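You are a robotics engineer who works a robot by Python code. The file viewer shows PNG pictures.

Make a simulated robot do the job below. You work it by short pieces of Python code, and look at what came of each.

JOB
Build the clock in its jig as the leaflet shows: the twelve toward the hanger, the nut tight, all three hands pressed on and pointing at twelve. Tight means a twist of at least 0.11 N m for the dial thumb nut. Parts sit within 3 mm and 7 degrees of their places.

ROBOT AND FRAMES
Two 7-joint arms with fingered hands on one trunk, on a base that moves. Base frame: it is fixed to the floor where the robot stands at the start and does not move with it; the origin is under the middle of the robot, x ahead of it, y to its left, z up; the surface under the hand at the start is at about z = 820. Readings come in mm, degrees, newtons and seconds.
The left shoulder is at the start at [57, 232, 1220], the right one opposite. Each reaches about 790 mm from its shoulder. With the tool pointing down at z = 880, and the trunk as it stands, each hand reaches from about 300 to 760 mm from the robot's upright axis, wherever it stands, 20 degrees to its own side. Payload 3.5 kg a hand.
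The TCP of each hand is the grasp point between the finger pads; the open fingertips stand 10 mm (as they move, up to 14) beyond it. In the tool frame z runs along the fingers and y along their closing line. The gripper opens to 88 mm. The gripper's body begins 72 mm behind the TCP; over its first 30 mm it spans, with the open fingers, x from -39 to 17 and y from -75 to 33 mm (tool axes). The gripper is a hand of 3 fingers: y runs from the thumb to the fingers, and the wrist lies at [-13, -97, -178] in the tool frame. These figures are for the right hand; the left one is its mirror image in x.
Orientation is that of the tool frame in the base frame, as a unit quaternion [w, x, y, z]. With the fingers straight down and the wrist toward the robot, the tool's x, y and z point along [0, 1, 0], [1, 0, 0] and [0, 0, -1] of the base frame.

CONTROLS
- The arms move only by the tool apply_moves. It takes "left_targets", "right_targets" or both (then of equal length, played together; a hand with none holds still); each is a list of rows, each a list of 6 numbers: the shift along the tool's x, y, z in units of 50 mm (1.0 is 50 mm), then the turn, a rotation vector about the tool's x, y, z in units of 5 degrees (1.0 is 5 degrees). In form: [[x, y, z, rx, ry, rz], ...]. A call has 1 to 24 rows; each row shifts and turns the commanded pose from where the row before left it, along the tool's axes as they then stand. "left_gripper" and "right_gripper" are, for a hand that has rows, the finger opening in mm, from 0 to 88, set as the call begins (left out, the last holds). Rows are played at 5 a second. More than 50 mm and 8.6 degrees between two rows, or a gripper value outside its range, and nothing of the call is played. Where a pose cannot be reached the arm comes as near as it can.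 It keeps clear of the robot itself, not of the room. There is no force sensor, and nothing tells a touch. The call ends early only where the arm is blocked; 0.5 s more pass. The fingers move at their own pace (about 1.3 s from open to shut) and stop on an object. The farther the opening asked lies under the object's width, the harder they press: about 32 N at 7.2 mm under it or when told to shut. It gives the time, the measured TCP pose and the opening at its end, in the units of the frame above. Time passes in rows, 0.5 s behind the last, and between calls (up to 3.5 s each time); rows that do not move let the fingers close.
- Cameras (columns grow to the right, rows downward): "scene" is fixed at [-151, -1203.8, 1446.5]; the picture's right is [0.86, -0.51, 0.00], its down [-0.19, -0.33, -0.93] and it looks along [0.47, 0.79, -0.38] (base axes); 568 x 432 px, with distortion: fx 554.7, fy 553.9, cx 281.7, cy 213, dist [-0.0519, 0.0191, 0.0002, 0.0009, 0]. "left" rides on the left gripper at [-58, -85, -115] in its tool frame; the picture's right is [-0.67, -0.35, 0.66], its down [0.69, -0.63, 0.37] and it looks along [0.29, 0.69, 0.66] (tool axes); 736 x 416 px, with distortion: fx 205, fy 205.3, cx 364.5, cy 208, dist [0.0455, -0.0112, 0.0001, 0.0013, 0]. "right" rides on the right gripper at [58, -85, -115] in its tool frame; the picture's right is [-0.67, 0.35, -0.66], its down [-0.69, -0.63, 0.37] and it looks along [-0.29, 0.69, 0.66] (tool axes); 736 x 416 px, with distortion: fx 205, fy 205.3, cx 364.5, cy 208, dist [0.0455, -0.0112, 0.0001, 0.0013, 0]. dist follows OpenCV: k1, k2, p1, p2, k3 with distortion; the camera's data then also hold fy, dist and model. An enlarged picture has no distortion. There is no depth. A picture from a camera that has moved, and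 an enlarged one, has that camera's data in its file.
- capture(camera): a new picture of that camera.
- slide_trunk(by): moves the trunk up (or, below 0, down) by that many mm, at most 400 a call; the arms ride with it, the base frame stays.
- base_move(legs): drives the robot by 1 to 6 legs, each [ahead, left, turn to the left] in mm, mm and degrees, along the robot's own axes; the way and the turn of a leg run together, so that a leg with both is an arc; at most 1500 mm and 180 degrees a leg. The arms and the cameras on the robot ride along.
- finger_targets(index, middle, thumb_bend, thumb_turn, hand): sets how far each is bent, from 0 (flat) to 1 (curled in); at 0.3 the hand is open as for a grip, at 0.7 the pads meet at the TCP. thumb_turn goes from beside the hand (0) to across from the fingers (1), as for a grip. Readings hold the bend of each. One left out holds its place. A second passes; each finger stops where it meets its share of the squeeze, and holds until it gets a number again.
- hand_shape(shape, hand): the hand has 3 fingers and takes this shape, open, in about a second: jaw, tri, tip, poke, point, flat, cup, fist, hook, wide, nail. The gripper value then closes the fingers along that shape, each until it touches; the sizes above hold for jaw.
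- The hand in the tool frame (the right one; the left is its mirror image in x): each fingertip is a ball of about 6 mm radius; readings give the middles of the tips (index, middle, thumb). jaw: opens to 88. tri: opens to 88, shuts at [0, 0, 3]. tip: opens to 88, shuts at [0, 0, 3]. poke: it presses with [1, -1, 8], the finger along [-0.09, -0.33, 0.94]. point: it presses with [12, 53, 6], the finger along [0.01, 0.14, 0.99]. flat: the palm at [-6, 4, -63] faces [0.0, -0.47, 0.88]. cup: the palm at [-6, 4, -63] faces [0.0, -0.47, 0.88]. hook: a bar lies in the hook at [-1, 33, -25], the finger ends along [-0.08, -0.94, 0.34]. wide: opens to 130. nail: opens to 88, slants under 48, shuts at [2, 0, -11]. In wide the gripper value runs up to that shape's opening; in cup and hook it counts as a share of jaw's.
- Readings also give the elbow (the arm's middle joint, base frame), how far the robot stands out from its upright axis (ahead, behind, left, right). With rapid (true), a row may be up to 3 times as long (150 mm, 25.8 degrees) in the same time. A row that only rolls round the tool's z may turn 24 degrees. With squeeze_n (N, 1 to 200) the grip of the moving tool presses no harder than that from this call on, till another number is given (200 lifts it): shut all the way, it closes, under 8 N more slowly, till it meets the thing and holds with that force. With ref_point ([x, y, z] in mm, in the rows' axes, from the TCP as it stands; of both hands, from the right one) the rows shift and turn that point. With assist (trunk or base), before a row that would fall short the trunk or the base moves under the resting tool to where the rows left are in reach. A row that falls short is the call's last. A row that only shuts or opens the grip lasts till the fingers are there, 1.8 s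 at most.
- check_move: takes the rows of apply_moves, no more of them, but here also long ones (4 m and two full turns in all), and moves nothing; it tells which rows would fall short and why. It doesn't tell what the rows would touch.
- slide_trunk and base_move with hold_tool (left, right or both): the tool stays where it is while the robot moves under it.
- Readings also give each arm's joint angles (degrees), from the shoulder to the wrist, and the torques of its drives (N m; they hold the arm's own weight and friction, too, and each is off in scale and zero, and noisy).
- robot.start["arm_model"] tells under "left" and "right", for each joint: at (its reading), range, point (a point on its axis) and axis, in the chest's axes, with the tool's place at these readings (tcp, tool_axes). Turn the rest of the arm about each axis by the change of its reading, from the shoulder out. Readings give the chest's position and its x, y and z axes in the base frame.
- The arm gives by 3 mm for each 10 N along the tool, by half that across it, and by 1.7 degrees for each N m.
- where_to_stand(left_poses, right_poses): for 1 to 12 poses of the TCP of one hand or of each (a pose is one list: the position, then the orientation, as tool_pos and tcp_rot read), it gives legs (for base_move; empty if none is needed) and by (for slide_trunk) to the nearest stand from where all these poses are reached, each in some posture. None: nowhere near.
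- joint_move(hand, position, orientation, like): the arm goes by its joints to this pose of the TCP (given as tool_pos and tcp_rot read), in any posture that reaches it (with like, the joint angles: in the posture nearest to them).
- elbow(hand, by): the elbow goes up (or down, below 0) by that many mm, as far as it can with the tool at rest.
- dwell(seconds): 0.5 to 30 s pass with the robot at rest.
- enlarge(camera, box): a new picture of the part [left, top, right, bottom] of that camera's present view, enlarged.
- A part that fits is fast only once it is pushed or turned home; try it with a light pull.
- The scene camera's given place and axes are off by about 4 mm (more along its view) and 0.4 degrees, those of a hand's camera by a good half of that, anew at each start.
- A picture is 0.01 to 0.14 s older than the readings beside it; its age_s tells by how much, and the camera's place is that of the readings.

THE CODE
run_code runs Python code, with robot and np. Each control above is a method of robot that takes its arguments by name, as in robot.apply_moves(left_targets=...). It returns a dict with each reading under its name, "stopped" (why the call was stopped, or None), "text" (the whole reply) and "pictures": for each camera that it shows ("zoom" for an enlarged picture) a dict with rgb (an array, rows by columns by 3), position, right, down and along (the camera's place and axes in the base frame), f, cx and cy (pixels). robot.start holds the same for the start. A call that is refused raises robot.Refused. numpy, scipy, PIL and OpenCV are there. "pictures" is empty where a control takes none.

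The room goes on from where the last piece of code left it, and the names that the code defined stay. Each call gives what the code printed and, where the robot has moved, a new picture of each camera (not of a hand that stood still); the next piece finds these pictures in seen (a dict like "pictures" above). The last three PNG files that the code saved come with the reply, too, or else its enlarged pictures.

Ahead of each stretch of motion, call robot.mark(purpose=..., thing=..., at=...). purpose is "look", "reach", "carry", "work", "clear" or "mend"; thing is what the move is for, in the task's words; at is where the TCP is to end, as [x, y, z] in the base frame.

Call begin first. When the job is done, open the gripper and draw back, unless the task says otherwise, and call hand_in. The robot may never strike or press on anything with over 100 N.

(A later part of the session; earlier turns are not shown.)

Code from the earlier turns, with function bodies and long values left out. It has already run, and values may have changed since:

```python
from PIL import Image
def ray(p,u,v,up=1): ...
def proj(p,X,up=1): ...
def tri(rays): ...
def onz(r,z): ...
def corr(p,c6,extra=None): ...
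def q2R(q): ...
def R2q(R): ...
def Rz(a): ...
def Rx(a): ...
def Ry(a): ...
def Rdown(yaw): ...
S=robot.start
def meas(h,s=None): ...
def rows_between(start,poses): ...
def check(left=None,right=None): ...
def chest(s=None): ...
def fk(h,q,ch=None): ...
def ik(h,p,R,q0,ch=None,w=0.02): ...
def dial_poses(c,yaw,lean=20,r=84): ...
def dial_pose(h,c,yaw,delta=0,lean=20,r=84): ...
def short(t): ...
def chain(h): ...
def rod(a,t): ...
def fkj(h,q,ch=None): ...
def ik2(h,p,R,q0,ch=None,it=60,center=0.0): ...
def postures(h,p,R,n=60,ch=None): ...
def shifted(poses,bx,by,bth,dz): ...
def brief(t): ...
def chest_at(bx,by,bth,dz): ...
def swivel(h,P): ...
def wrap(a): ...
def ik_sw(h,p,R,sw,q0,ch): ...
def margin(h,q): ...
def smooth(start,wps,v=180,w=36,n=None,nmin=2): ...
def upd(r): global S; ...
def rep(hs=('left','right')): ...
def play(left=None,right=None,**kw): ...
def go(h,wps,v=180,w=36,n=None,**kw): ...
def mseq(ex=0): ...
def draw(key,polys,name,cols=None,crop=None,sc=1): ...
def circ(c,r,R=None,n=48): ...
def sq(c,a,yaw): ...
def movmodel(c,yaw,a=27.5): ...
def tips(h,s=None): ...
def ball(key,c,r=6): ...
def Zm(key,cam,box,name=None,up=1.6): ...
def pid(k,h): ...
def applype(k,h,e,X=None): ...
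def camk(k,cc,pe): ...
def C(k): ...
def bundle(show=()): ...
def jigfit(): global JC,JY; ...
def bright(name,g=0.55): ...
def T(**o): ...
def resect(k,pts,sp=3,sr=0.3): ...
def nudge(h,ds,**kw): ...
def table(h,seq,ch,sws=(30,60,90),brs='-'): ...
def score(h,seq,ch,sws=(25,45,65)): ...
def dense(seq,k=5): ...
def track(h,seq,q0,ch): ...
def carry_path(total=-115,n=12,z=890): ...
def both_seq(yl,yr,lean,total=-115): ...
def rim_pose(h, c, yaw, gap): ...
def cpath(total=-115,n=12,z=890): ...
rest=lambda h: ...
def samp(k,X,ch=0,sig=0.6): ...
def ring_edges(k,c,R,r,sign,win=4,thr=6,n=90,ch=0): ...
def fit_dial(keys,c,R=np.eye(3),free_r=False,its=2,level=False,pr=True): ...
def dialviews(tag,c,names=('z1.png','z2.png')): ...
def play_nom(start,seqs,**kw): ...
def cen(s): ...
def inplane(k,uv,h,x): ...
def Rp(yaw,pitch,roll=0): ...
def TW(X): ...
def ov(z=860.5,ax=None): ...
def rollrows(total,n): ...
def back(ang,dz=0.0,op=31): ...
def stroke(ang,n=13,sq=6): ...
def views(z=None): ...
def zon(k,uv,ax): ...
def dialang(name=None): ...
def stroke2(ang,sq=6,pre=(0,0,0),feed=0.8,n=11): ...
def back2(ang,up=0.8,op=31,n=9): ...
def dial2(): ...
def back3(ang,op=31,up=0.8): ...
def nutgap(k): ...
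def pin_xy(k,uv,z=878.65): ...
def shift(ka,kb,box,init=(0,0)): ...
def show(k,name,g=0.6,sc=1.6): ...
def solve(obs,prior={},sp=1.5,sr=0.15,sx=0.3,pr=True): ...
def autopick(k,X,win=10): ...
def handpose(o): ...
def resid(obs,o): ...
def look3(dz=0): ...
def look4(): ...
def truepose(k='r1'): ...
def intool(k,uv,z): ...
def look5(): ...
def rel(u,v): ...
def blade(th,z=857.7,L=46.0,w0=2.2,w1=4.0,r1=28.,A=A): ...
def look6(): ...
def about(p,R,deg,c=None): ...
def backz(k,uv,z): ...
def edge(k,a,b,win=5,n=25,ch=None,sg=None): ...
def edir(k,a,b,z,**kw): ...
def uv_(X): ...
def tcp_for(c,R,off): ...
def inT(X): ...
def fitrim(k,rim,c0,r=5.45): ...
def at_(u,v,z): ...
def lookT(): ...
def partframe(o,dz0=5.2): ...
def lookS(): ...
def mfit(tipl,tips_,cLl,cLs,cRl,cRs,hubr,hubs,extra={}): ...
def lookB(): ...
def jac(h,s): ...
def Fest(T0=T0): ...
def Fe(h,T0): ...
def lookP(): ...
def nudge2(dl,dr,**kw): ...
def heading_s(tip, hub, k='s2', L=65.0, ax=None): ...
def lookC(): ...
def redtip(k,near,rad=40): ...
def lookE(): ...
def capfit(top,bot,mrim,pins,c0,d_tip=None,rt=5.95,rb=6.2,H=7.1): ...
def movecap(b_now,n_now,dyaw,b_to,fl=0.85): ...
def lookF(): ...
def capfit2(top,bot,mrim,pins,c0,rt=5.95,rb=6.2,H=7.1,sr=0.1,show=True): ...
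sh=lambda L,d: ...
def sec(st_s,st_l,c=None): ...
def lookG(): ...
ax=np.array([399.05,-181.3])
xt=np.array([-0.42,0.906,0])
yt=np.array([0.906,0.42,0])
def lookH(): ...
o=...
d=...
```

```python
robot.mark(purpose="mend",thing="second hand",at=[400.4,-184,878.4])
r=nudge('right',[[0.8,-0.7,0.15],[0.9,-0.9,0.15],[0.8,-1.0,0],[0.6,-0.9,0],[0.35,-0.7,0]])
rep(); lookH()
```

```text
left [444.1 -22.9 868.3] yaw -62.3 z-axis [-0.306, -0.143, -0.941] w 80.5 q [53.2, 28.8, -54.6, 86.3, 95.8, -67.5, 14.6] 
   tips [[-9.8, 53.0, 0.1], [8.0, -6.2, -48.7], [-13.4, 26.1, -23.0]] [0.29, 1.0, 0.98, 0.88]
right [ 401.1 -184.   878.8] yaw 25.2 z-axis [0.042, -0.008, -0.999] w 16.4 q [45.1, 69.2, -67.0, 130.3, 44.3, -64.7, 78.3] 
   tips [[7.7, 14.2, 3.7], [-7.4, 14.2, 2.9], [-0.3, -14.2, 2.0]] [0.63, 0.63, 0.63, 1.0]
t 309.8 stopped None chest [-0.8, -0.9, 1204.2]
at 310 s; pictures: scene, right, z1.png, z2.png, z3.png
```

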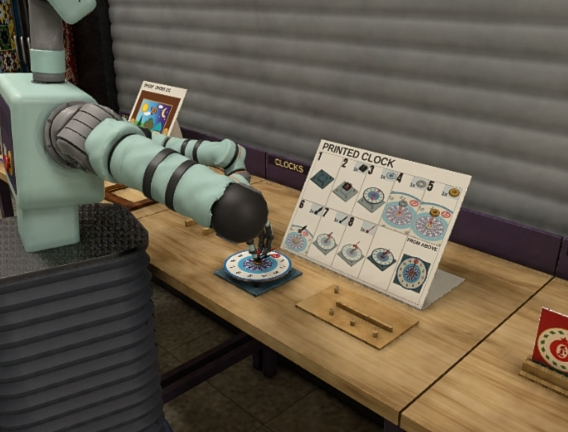

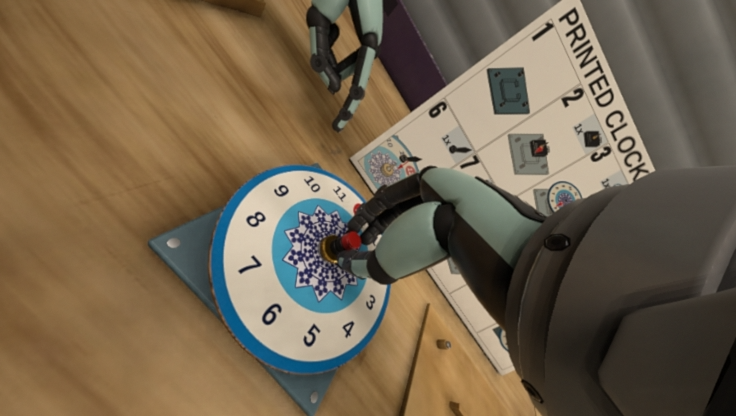

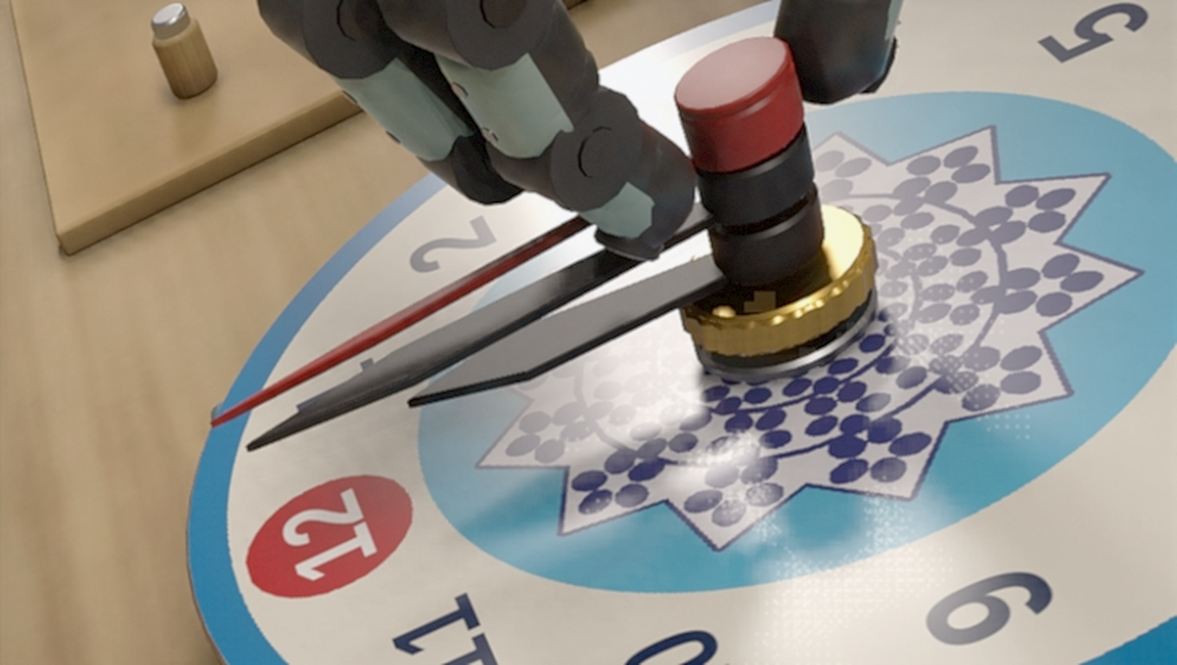

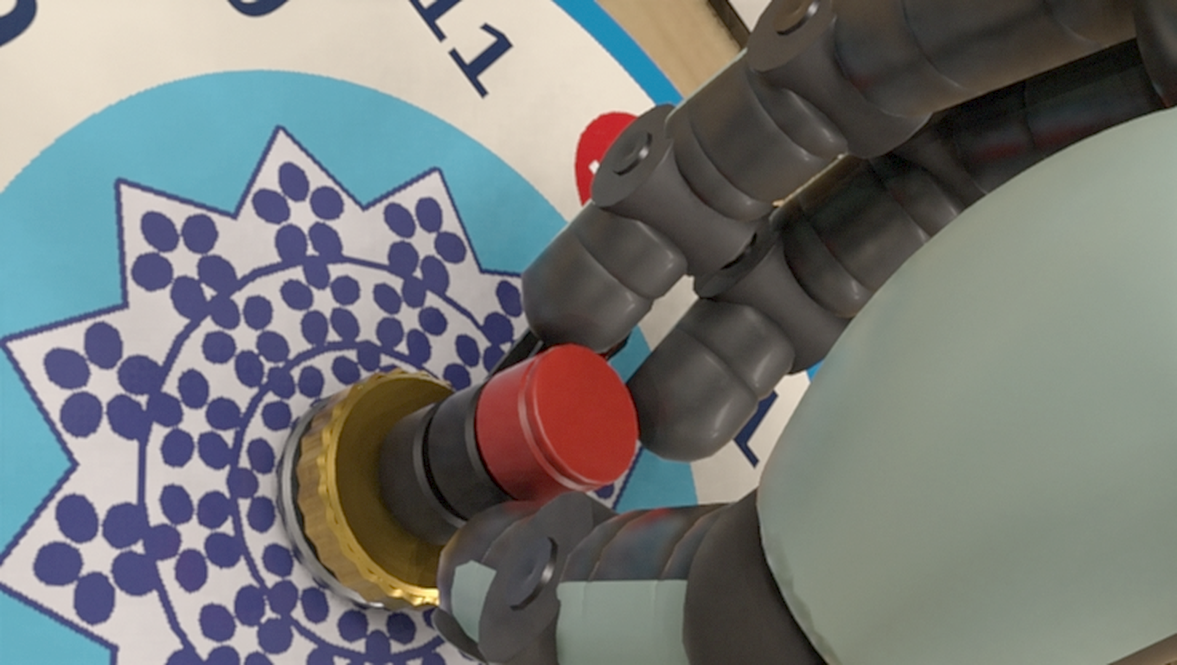

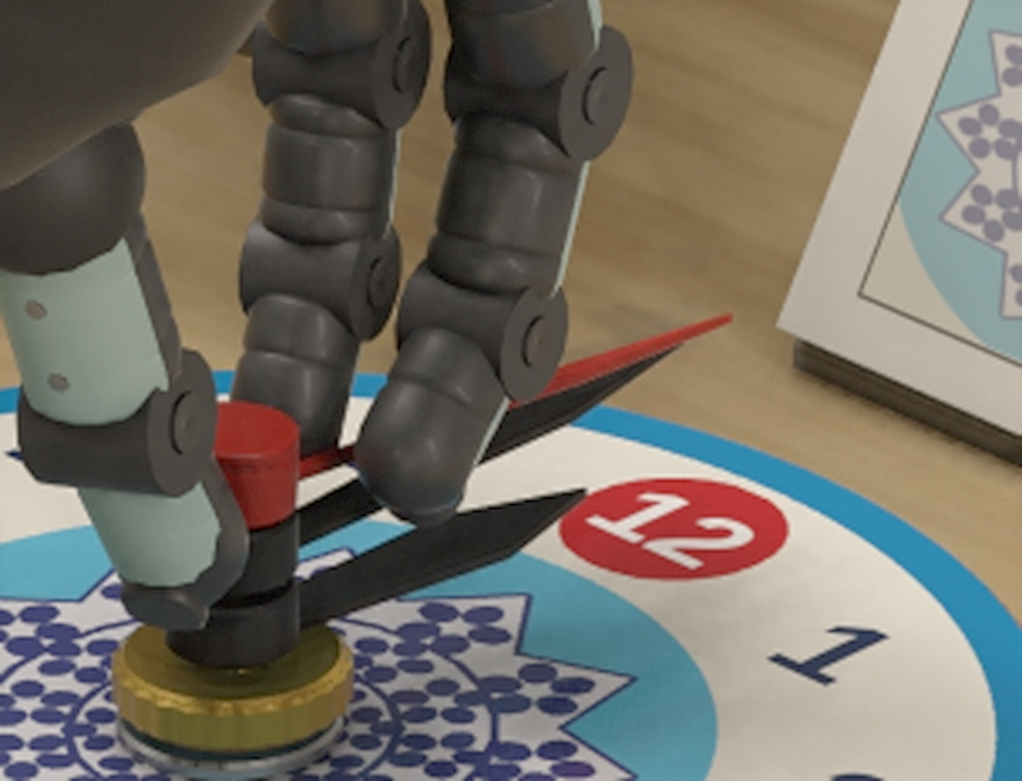

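```python
def sec5(s,l):
    o=solve(dict(mt=dict(s2=(683,337),l5=(250,447)),ht=dict(s2=(585,490),l5=(410,401)),st=dict(s2=s,l5=l)),prior={'mt':[460.99,-160.65,866.39],'ht':[443.26,-171.84,858.59]},pr=False)
    d=o['st']-[399.05,-181.3,0]; print('second: heading',np.degrees(np.arctan2(d[1],d[0])).round(1),'L',np.hypot(*d[:2]).round(1),'z',d[2].round(1)); return o['st']
sec5((732,317),(212,423))
o=solve(dict(cap=dict(s2=(234,428),r5=(583,410),l5=(734,76)),mt=dict(s2=(683,337),l5=(250,447)),ind=dict(r5=(583,296),l5=(644,183)),mid=dict(s2=(412,458),r5=(688,398))),prior={'cap':[399.4,-181.2,879.9]})
for k in o: d=o[k][:2]-ax; print(k,'r',np.hypot(*d).round(1),'az',np.degrees(np.arctan2(d[1],d[0])).round(1),'z',o[k][2].round(1))
print(tips('right'))
```

```text
second: heading 15.0 L 68.1 z 868.9
('right', 401.1, -184.0, 878.8) [ 0.86 -0.67 -0.99  0.03  0.05 -0.04]
('left', 444.1, -22.9, 868.3) [ 0.62  0.53 -0.52  0.01  0.    0.03]
{'cap': array([ 399.19, -181.16,  879.87]), 'mt': array([ 461.  , -160.4 ,  866.16]), 'ind': array([ 410.14, -172.5 ,  875.56]), 'mid': array([ 416.32, -186.04,  875.27])} rms 0.83 max 2.1
cap r 0.2 az 46.4 z 879.9
mt r 65.4 az 18.6 z 866.2
ind r 14.2 az 38.4 z 875.6
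mid r 17.9 az -15.3 z 875.3
[[ 410.83 -171.02  875.41]
 [ 417.21 -184.68  876.59]
 [ 388.47 -190.33  876.31]]
at 310 s; pictures: none, as the robot has not moved
```

```python
robot.mark(purpose="work",thing="second hand",at=[398.4,-180.6,892])
r=nudge('right',[[-0.4,0.6,0.8],[-0.4,0.5,2.5],[-0.6,0.8,4.0],[-0.6,0.9,4.0],[-0.45,0.7,2.0]])
r=nudge('right',[[0,0,0.0],[0,0,0],[0,0,0]],grip=0,squeeze_n=8)
rep(); lookH()
```

```text
left [444.2 -22.9 868.3] yaw -62.3 z-axis [-0.306, -0.143, -0.941] w 80.5 q [53.2, 28.8, -54.6, 86.2, 95.8, -67.5, 14.6] 
   tips [[-9.8, 53.0, 0.1], [8.0, -6.2, -48.7], [-13.4, 26.1, -23.0]] [0.29, 1.0, 0.98, 0.88]
right [ 398.3 -181.2  892.2] yaw 25.2 z-axis [0.043, -0.011, -0.999] w 0.1 q [46.6, 69.8, -66.4, 132.2, 46.8, -67.0, 79.3] 
   tips [[6.6, 4.3, 2.5], [-5.9, 0.8, 3.1], [1.2, -3.2, 1.9]] [0.71, 0.71, 0.7, 1.0]
t 312.8 stopped None chest [-0.7, -0.9, 1204.2]
at 313 s; pictures: scene, right, z1.png, z2.png, z3.png
```

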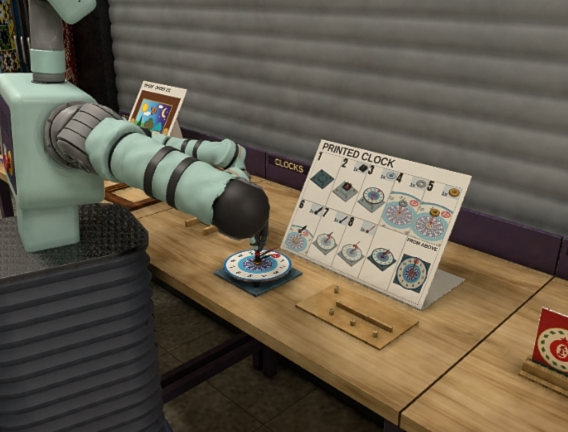

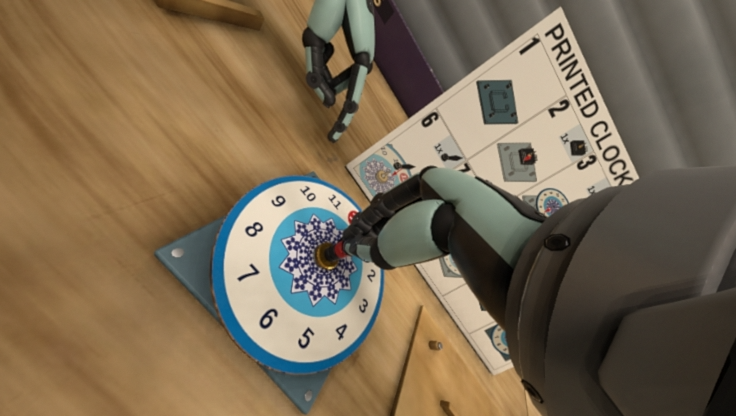

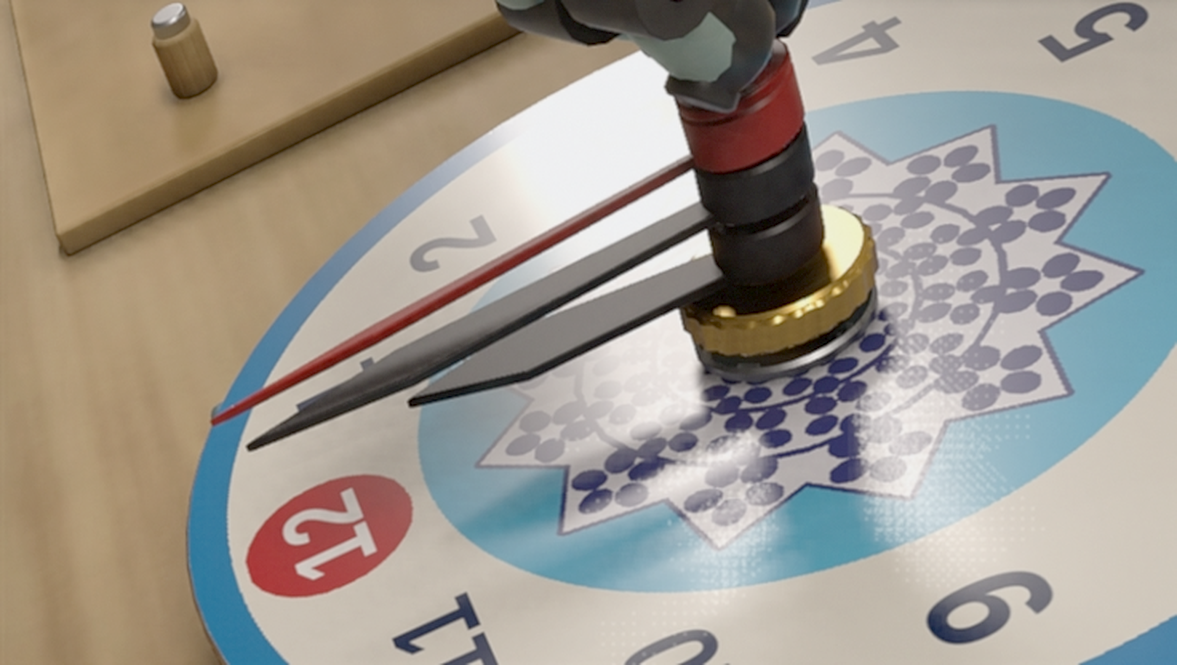

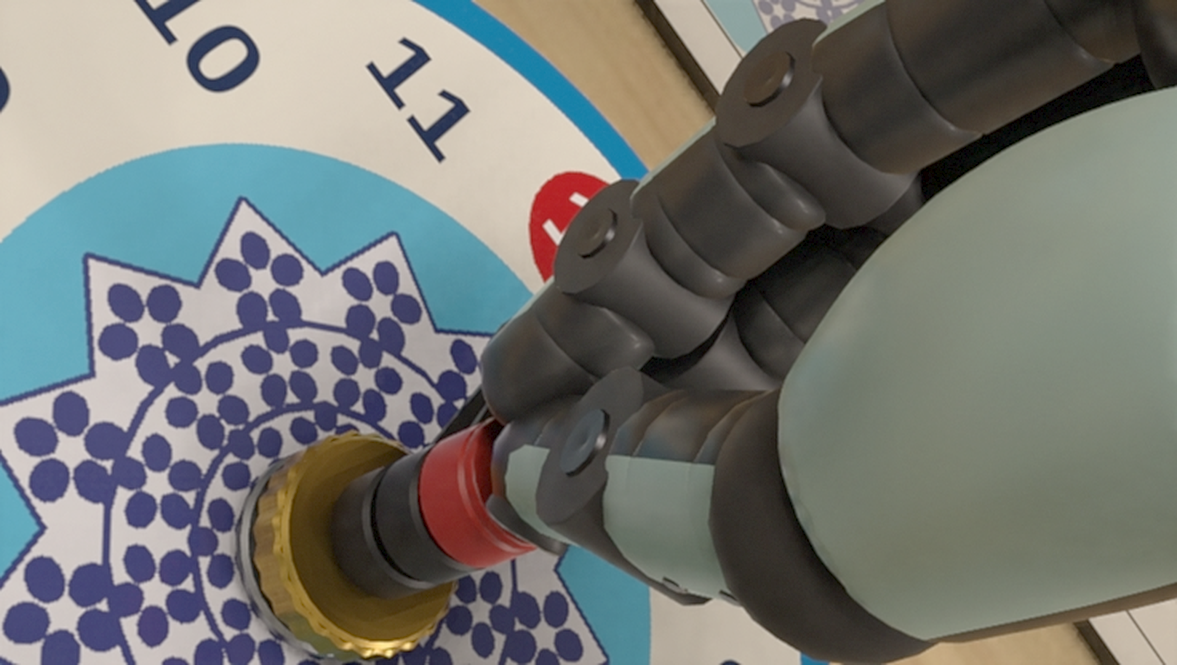

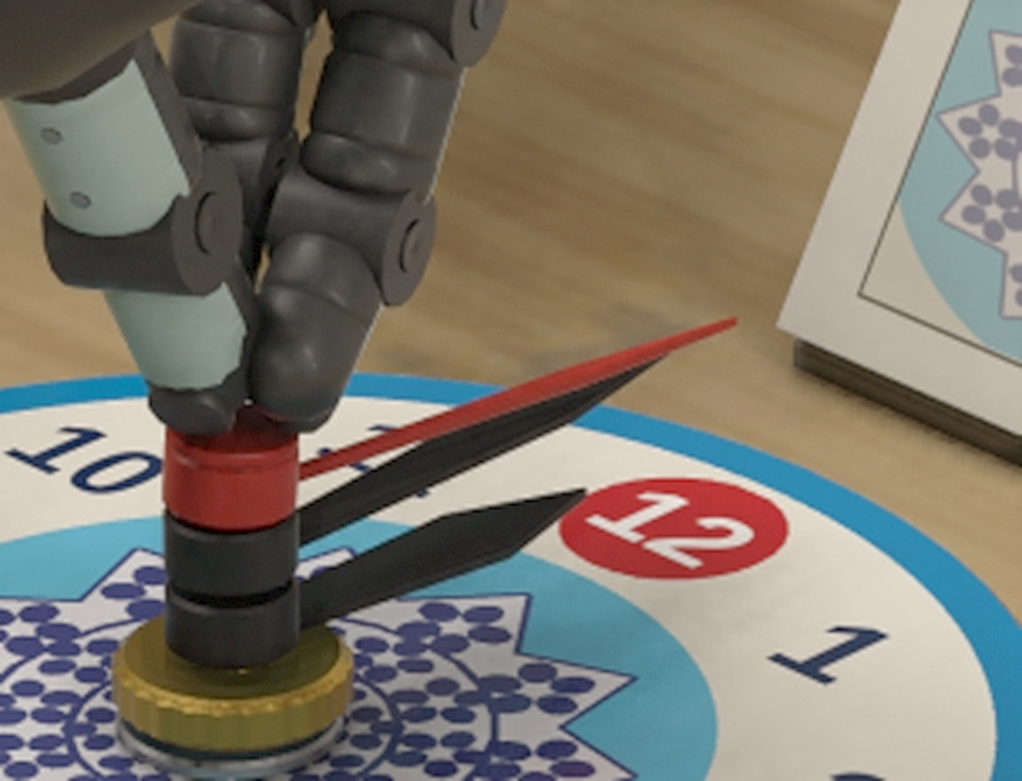

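```python
sec5((737,320),(212,422))
Zm('s3','scene',[251,243,263,255],'z3.png',up=1.8); Zm('l3','left',[408,80,430,104],'z1.png'); Zm('r3','right',[330,230,363,262],'z2.png')
for n in '123': bright(f'z{n}.png',0.5)
print(tips('right'))
```

```text
second: heading 14.5 L 68.1 z 868.7
[[ 399.49 -173.42  889.67]
 [ 401.66 -186.23  889.3 ]
 [ 394.98 -181.5   890.16]]
at 313 s; pictures: z1.png, z2.png, z3.png
```

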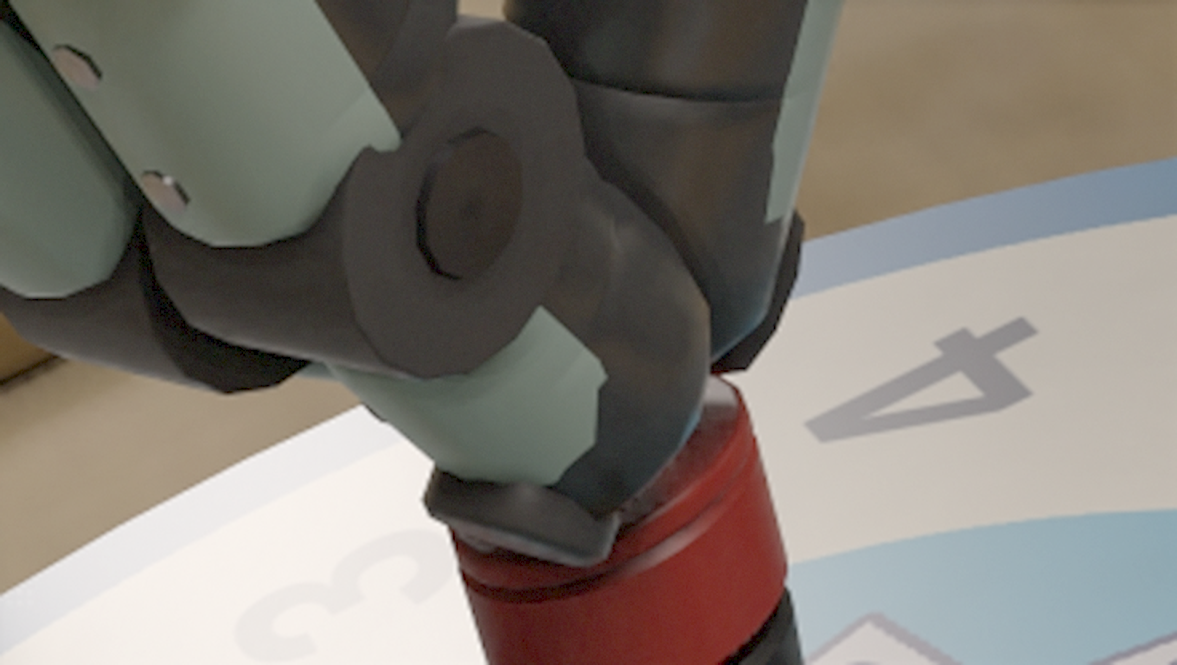

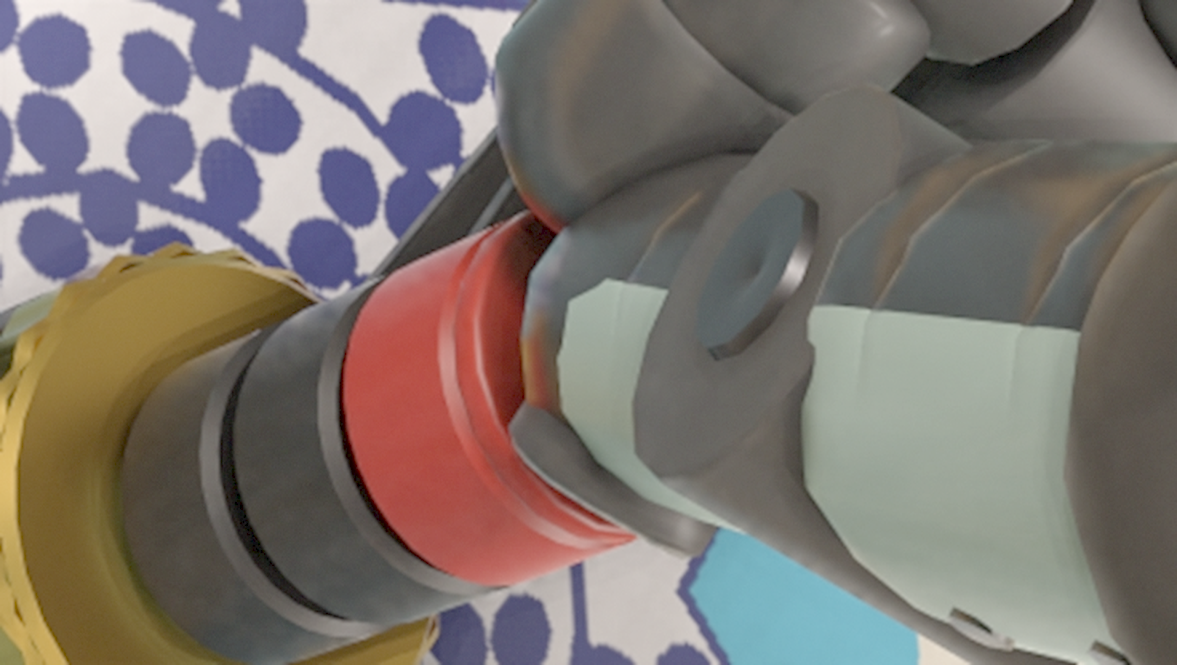

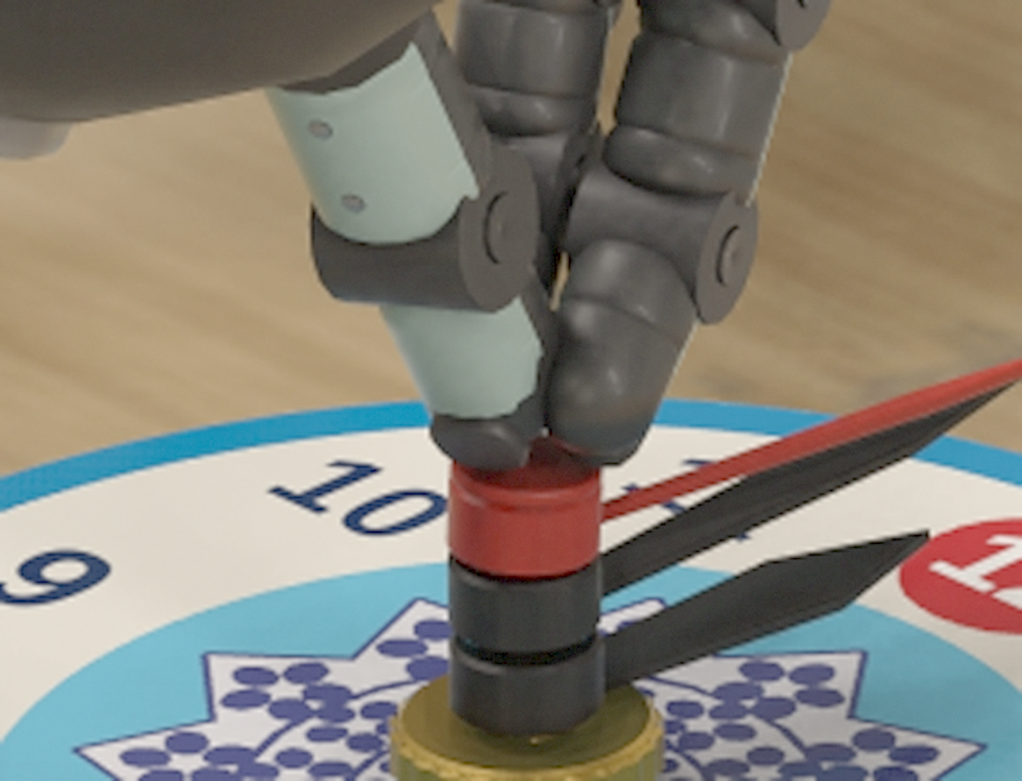

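```python
o=solve(dict(hub=dict(s3=(527,557),r3=(470,437),l3=(637+0,548+96)),n1=dict(s3=(438,447),r3=(513,432),l3=(745,368)),n2=dict(s3=(524,462),r3=(698,553)),ind=dict(r3=(640,95),l3=(578,372))),prior={'hub':[399.05,-181.3,871.6]},sp=1.0) if False else None
o=solve(dict(cap=dict(s3=(527,463),r3=(622,385),l3=(600,470)),n1=dict(s3=(438,447),r3=(513,432),l3=(745,368)),n2=dict(s3=(524,462),r3=(698,553)),ind=dict(r3=(640,90),l3=(578,372))),prior={'cap':[399.2,-181.2,879.9]})
mid=T(s3=(612,390),r3=(850,250))[0]
for k in o: d=o[k][:2]-ax; print(k,d.round(1),'r',np.hypot(*d).round(1),'z',o[k][2].round(1))
tp=tips('right')+(o['ind']-tips('right')[0])
draw('s3',[ball('s3',t,5.5) for t in tp]+[circ(o['cap'],6.1)],'z3.png'); draw('l3',[ball('l3',t,5.5) for t in tp]+[circ(o['cap'],6.1)],'z1.png'); draw('r3',[ball('r3',t,5.5) for t in tp]+[circ(o['cap'],6.1)],'z2.png')
for n in '123': bright(f'z{n}.png',0.55)
print(tp-[*ax,0])
```

```text
('right', 398.3, -181.2, 892.2) [ 0.93  0.28 -1.59  0.06  0.12 -0.06]
('left', 444.2, -22.9, 868.3) [ 0.11  2.    0.4  -0.07 -0.1   0.01]
{'cap': array([ 398.98, -181.03,  880.27]), 'n1': array([ 391.91, -180.02,  882.55]), 'n2': array([ 395.88, -187.23,  883.7 ]), 'ind': array([ 398.4 , -171.21,  889.29])} rms 1.48 max 4.4
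cap [-0.1  0.3] r 0.3 z 880.3
n1 [-7.1  1.3] r 7.3 z 882.5
n2 [-3.2 -5.9] r 6.7 z 883.7
ind [-0.6 10.1] r 10.1 z 889.3
[[ -0.65  10.09 889.29]
 [  1.52  -2.72 888.92]
 [ -5.16   2.02 889.78]]
at 313 s; pictures: z1.png, z2.png, z3.png
```

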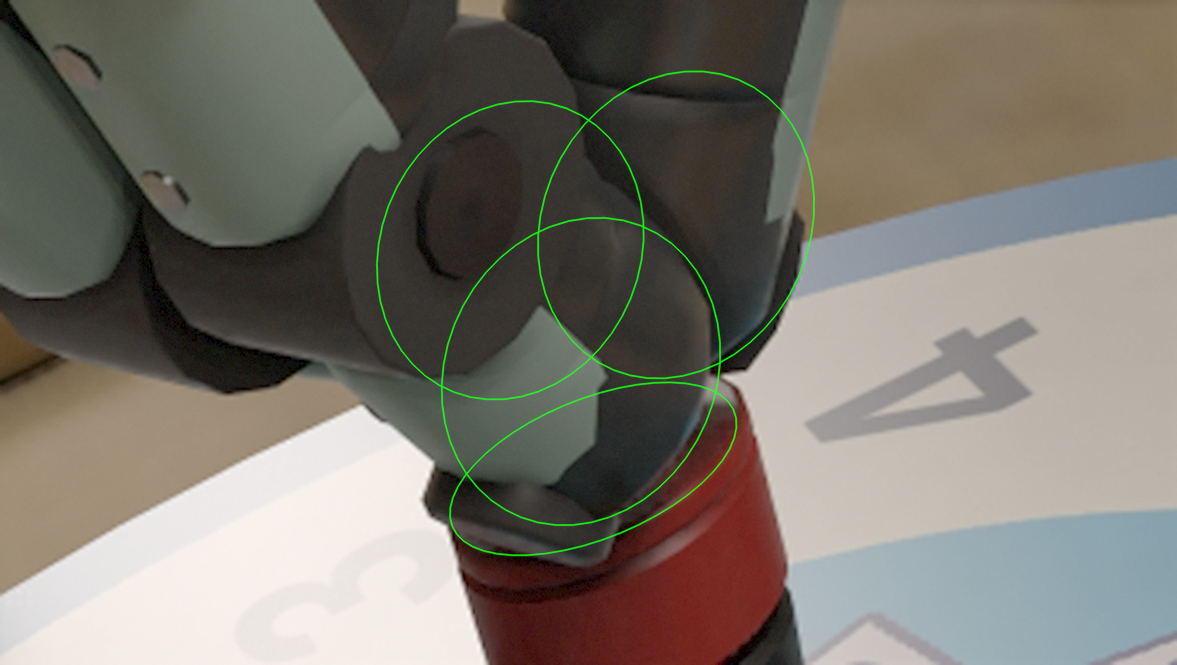

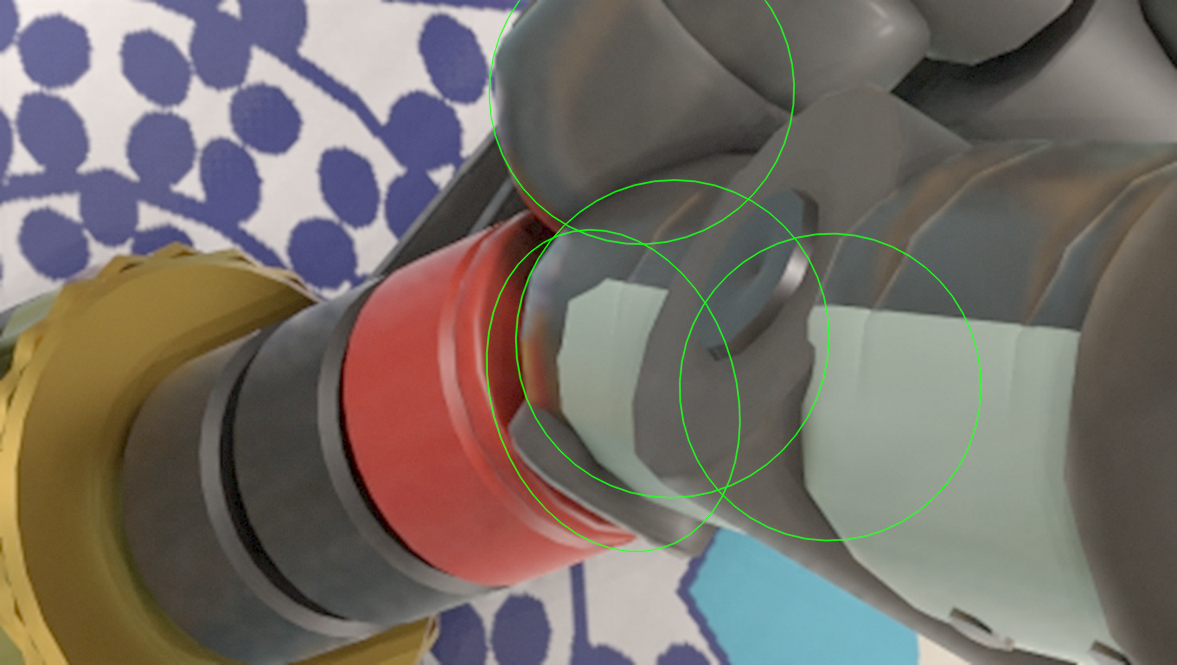

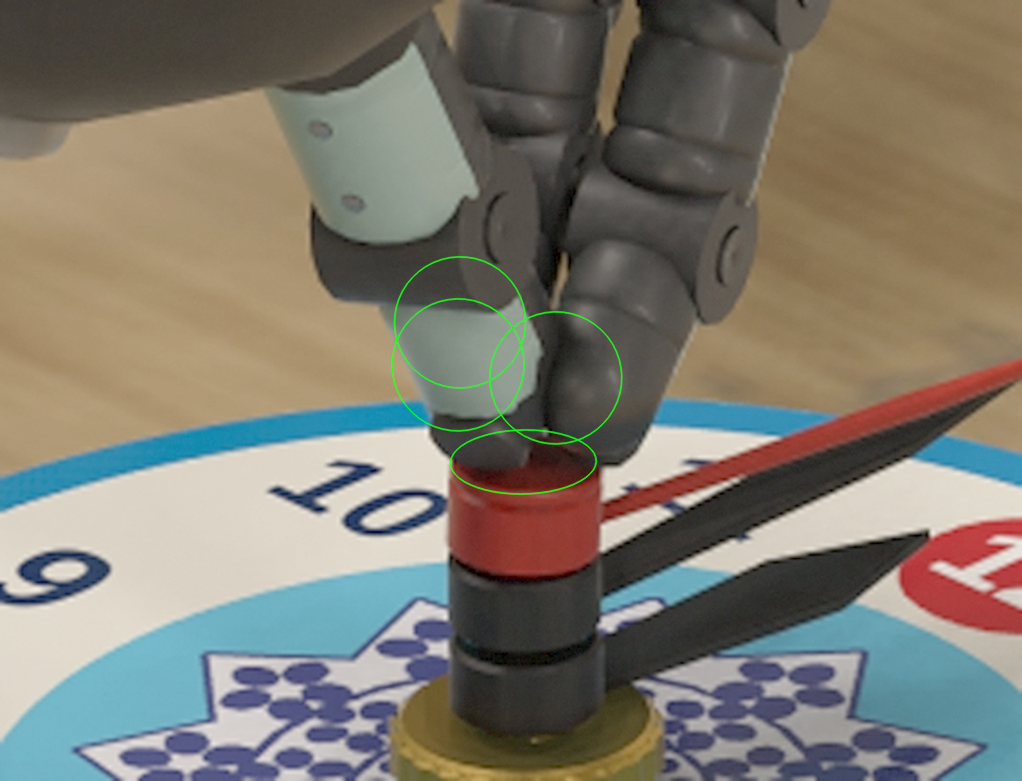

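```python
T0=np.array(S['right_joint torques'])
robot.mark(purpose="work",thing="second hand",at=[398.6,-181,887])
r=nudge('right',[[0.2,0.1,-0.6,-0.55,1.15,0],[0.15,0.05,-0.6,-0.5,1.1,0],[0,0,-0.6],[0,0,-0.5],[0,0,-0.4]])
rep(); print(Fe('right',T0))
def lookI():
    Zm('s3','scene',[251,243,263,255],'f3.png',up=1.8); Zm('l3','left',[408,84,430,108],'f1.png')
    Zm('s2','scene',[248,234,290,266],'z3.png',up=1.8); Zm('l5','left',[362,90,446,160],'z1.png')
    a=Image.open('f3.png').crop((250,300,850,781)).resize((900,721),Image.LANCZOS); b=Image.open('f1.png').crop((350,150,950,665)).resize((840,721),Image.LANCZOS)
    c=Image.new('RGB',(1740,721)); c.paste(a,(0,0)); c.paste(b,(900,0)); c.save('z2.png')
    for n in '132': bright(f'z{n}.png',0.6)
lookI()
```

```text
left [444.1 -22.9 868.3] yaw -62.3 z-axis [-0.306, -0.143, -0.941] w 80.5 q [53.2, 28.9, -54.6, 86.3, 95.8, -67.5, 14.6] 
   tips [[-9.8, 53.0, 0.1], [8.0, -6.2, -48.7], [-13.4, 26.1, -23.0]] [0.29, 1.0, 0.98, 0.88]
right [ 399.  -180.   889.5] yaw 25.4 z-axis [0.01, -0.025, -1.0] w 0.1 q [48.3, 69.0, -67.1, 131.1, 50.4, -68.4, 78.4] 
   tips [[6.6, 4.3, 2.5], [-5.9, 0.8, 3.1], [1.2, -3.2, 1.9]] [0.7, 0.71, 0.7, 1.0]
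t 314.0 stopped None chest [-0.9, -0.9, 1204.2]
[ 0.5  0.2 -0.9]
at 314 s; pictures: scene, z1.png, z3.png, z2.png
```

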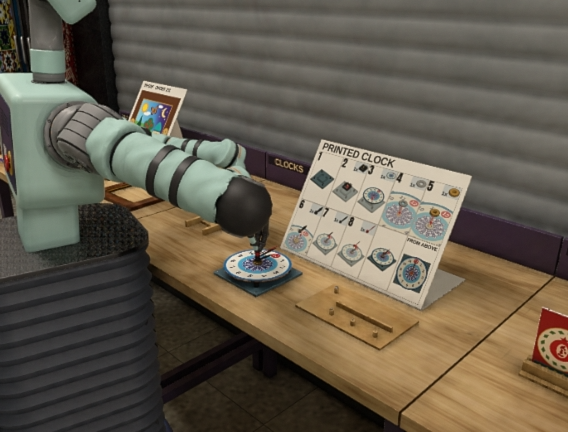

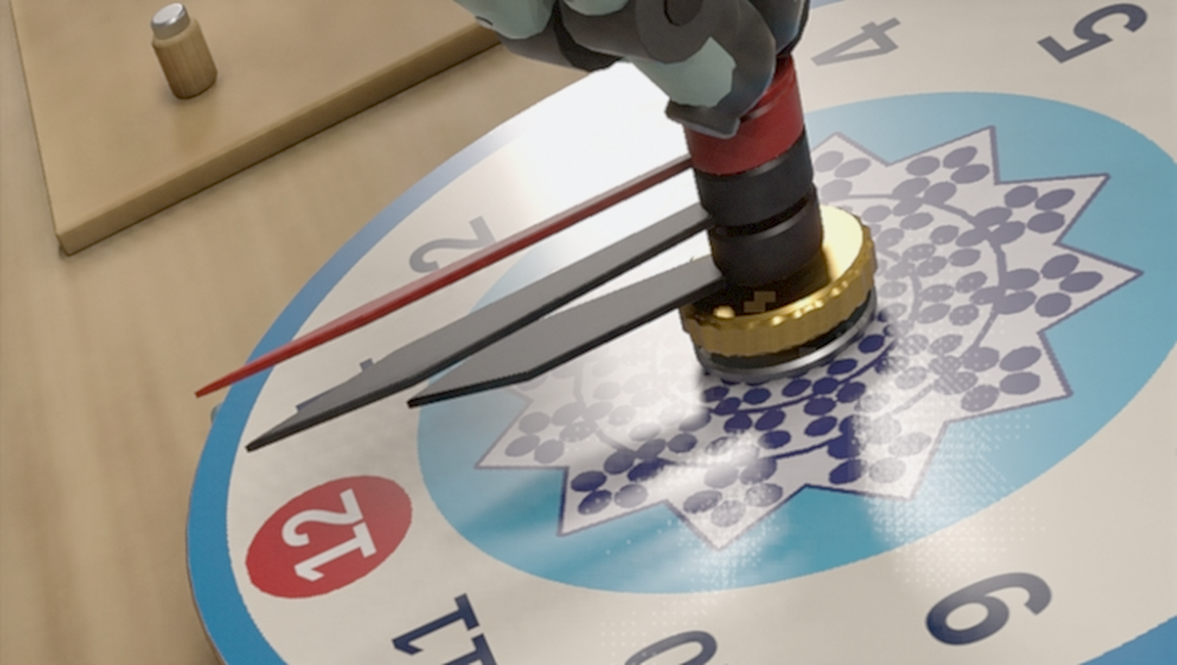

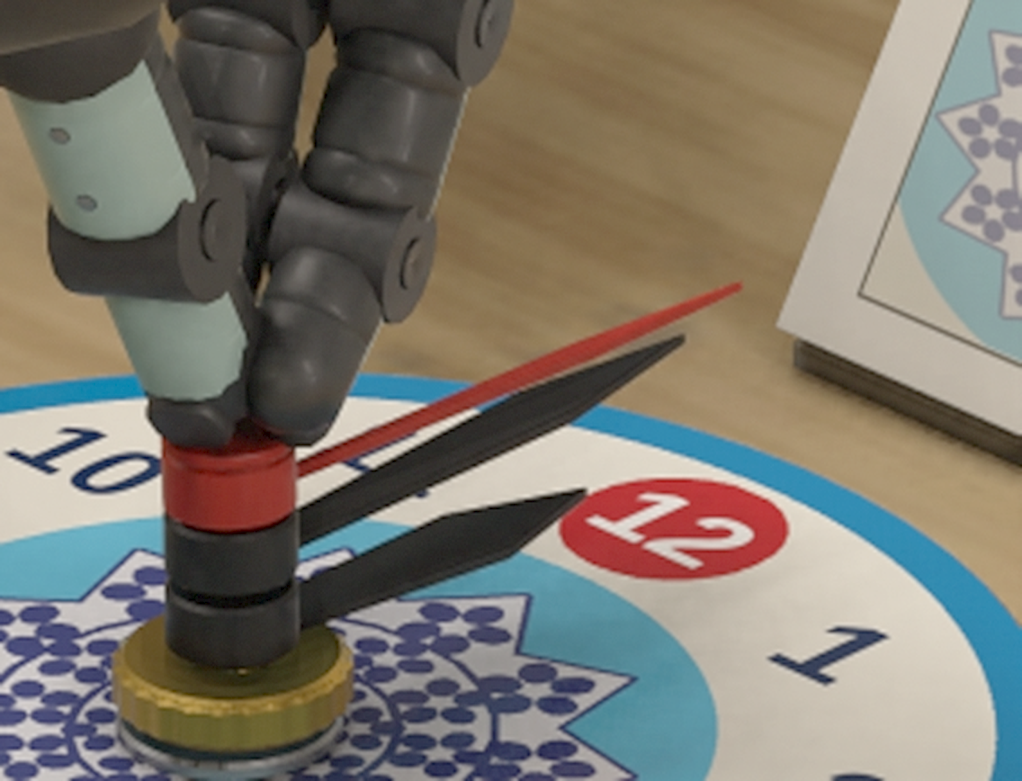

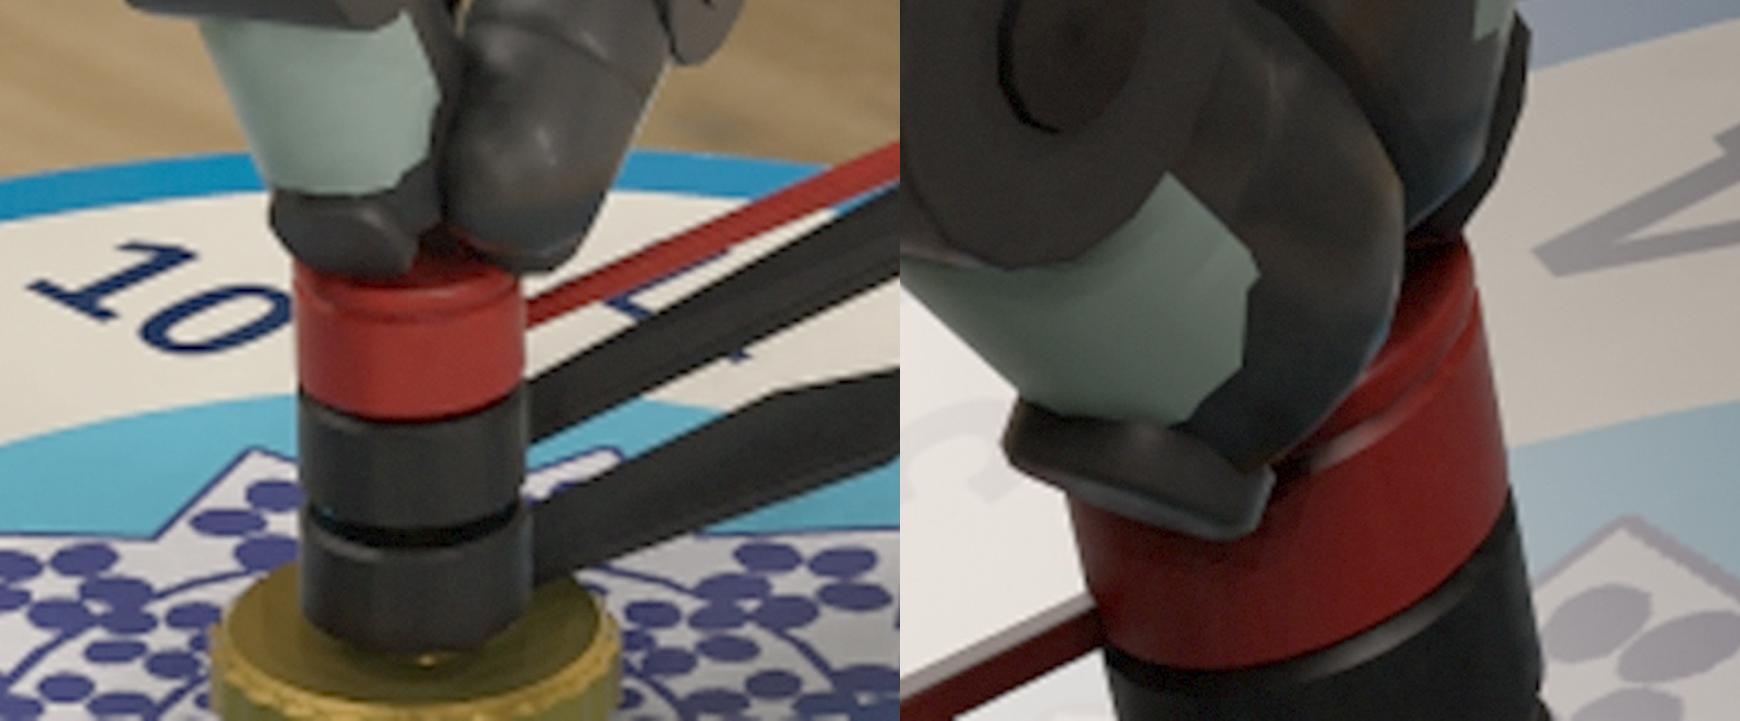

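```python
sec5((741,285),(197,393))
r=nudge('right',[[0,0,-0.8],[0,0,-0.9],[0,0,-0.9],[0,0,-0.8]])
rep(); print(Fe('right',T0))
lookI()
```

```text
second: heading 14.1 L 68.3 z 872.7
left [444.  -22.7 868.3] yaw -62.3 z-axis [-0.306, -0.143, -0.941] w 80.5 q [53.2, 28.8, -54.6, 86.1, 95.8, -67.5, 14.5] 
   tips [[-9.8, 53.0, 0.1], [8.0, -6.2, -48.7], [-13.4, 26.1, -23.0]] [0.29, 1.0, 0.98, 0.88]
right [ 398.  -180.1  890.8] yaw 25.3 z-axis [0.013, -0.025, -1.0] w 0.1 q [48.0, 69.0, -67.0, 131.2, 50.0, -68.3, 78.4] 
   tips [[6.6, 4.3, 2.5], [-5.9, 0.8, 3.1], [1.2, -2.0, 2.2]] [0.7, 0.71, 0.7, 1.0]
t 314.8 stopped None chest [-2.7, -0.9, 1204.3]
[-0.7  0.8 -9.1]
at 315 s; pictures: scene, z1.png, z3.png, z2.png
```

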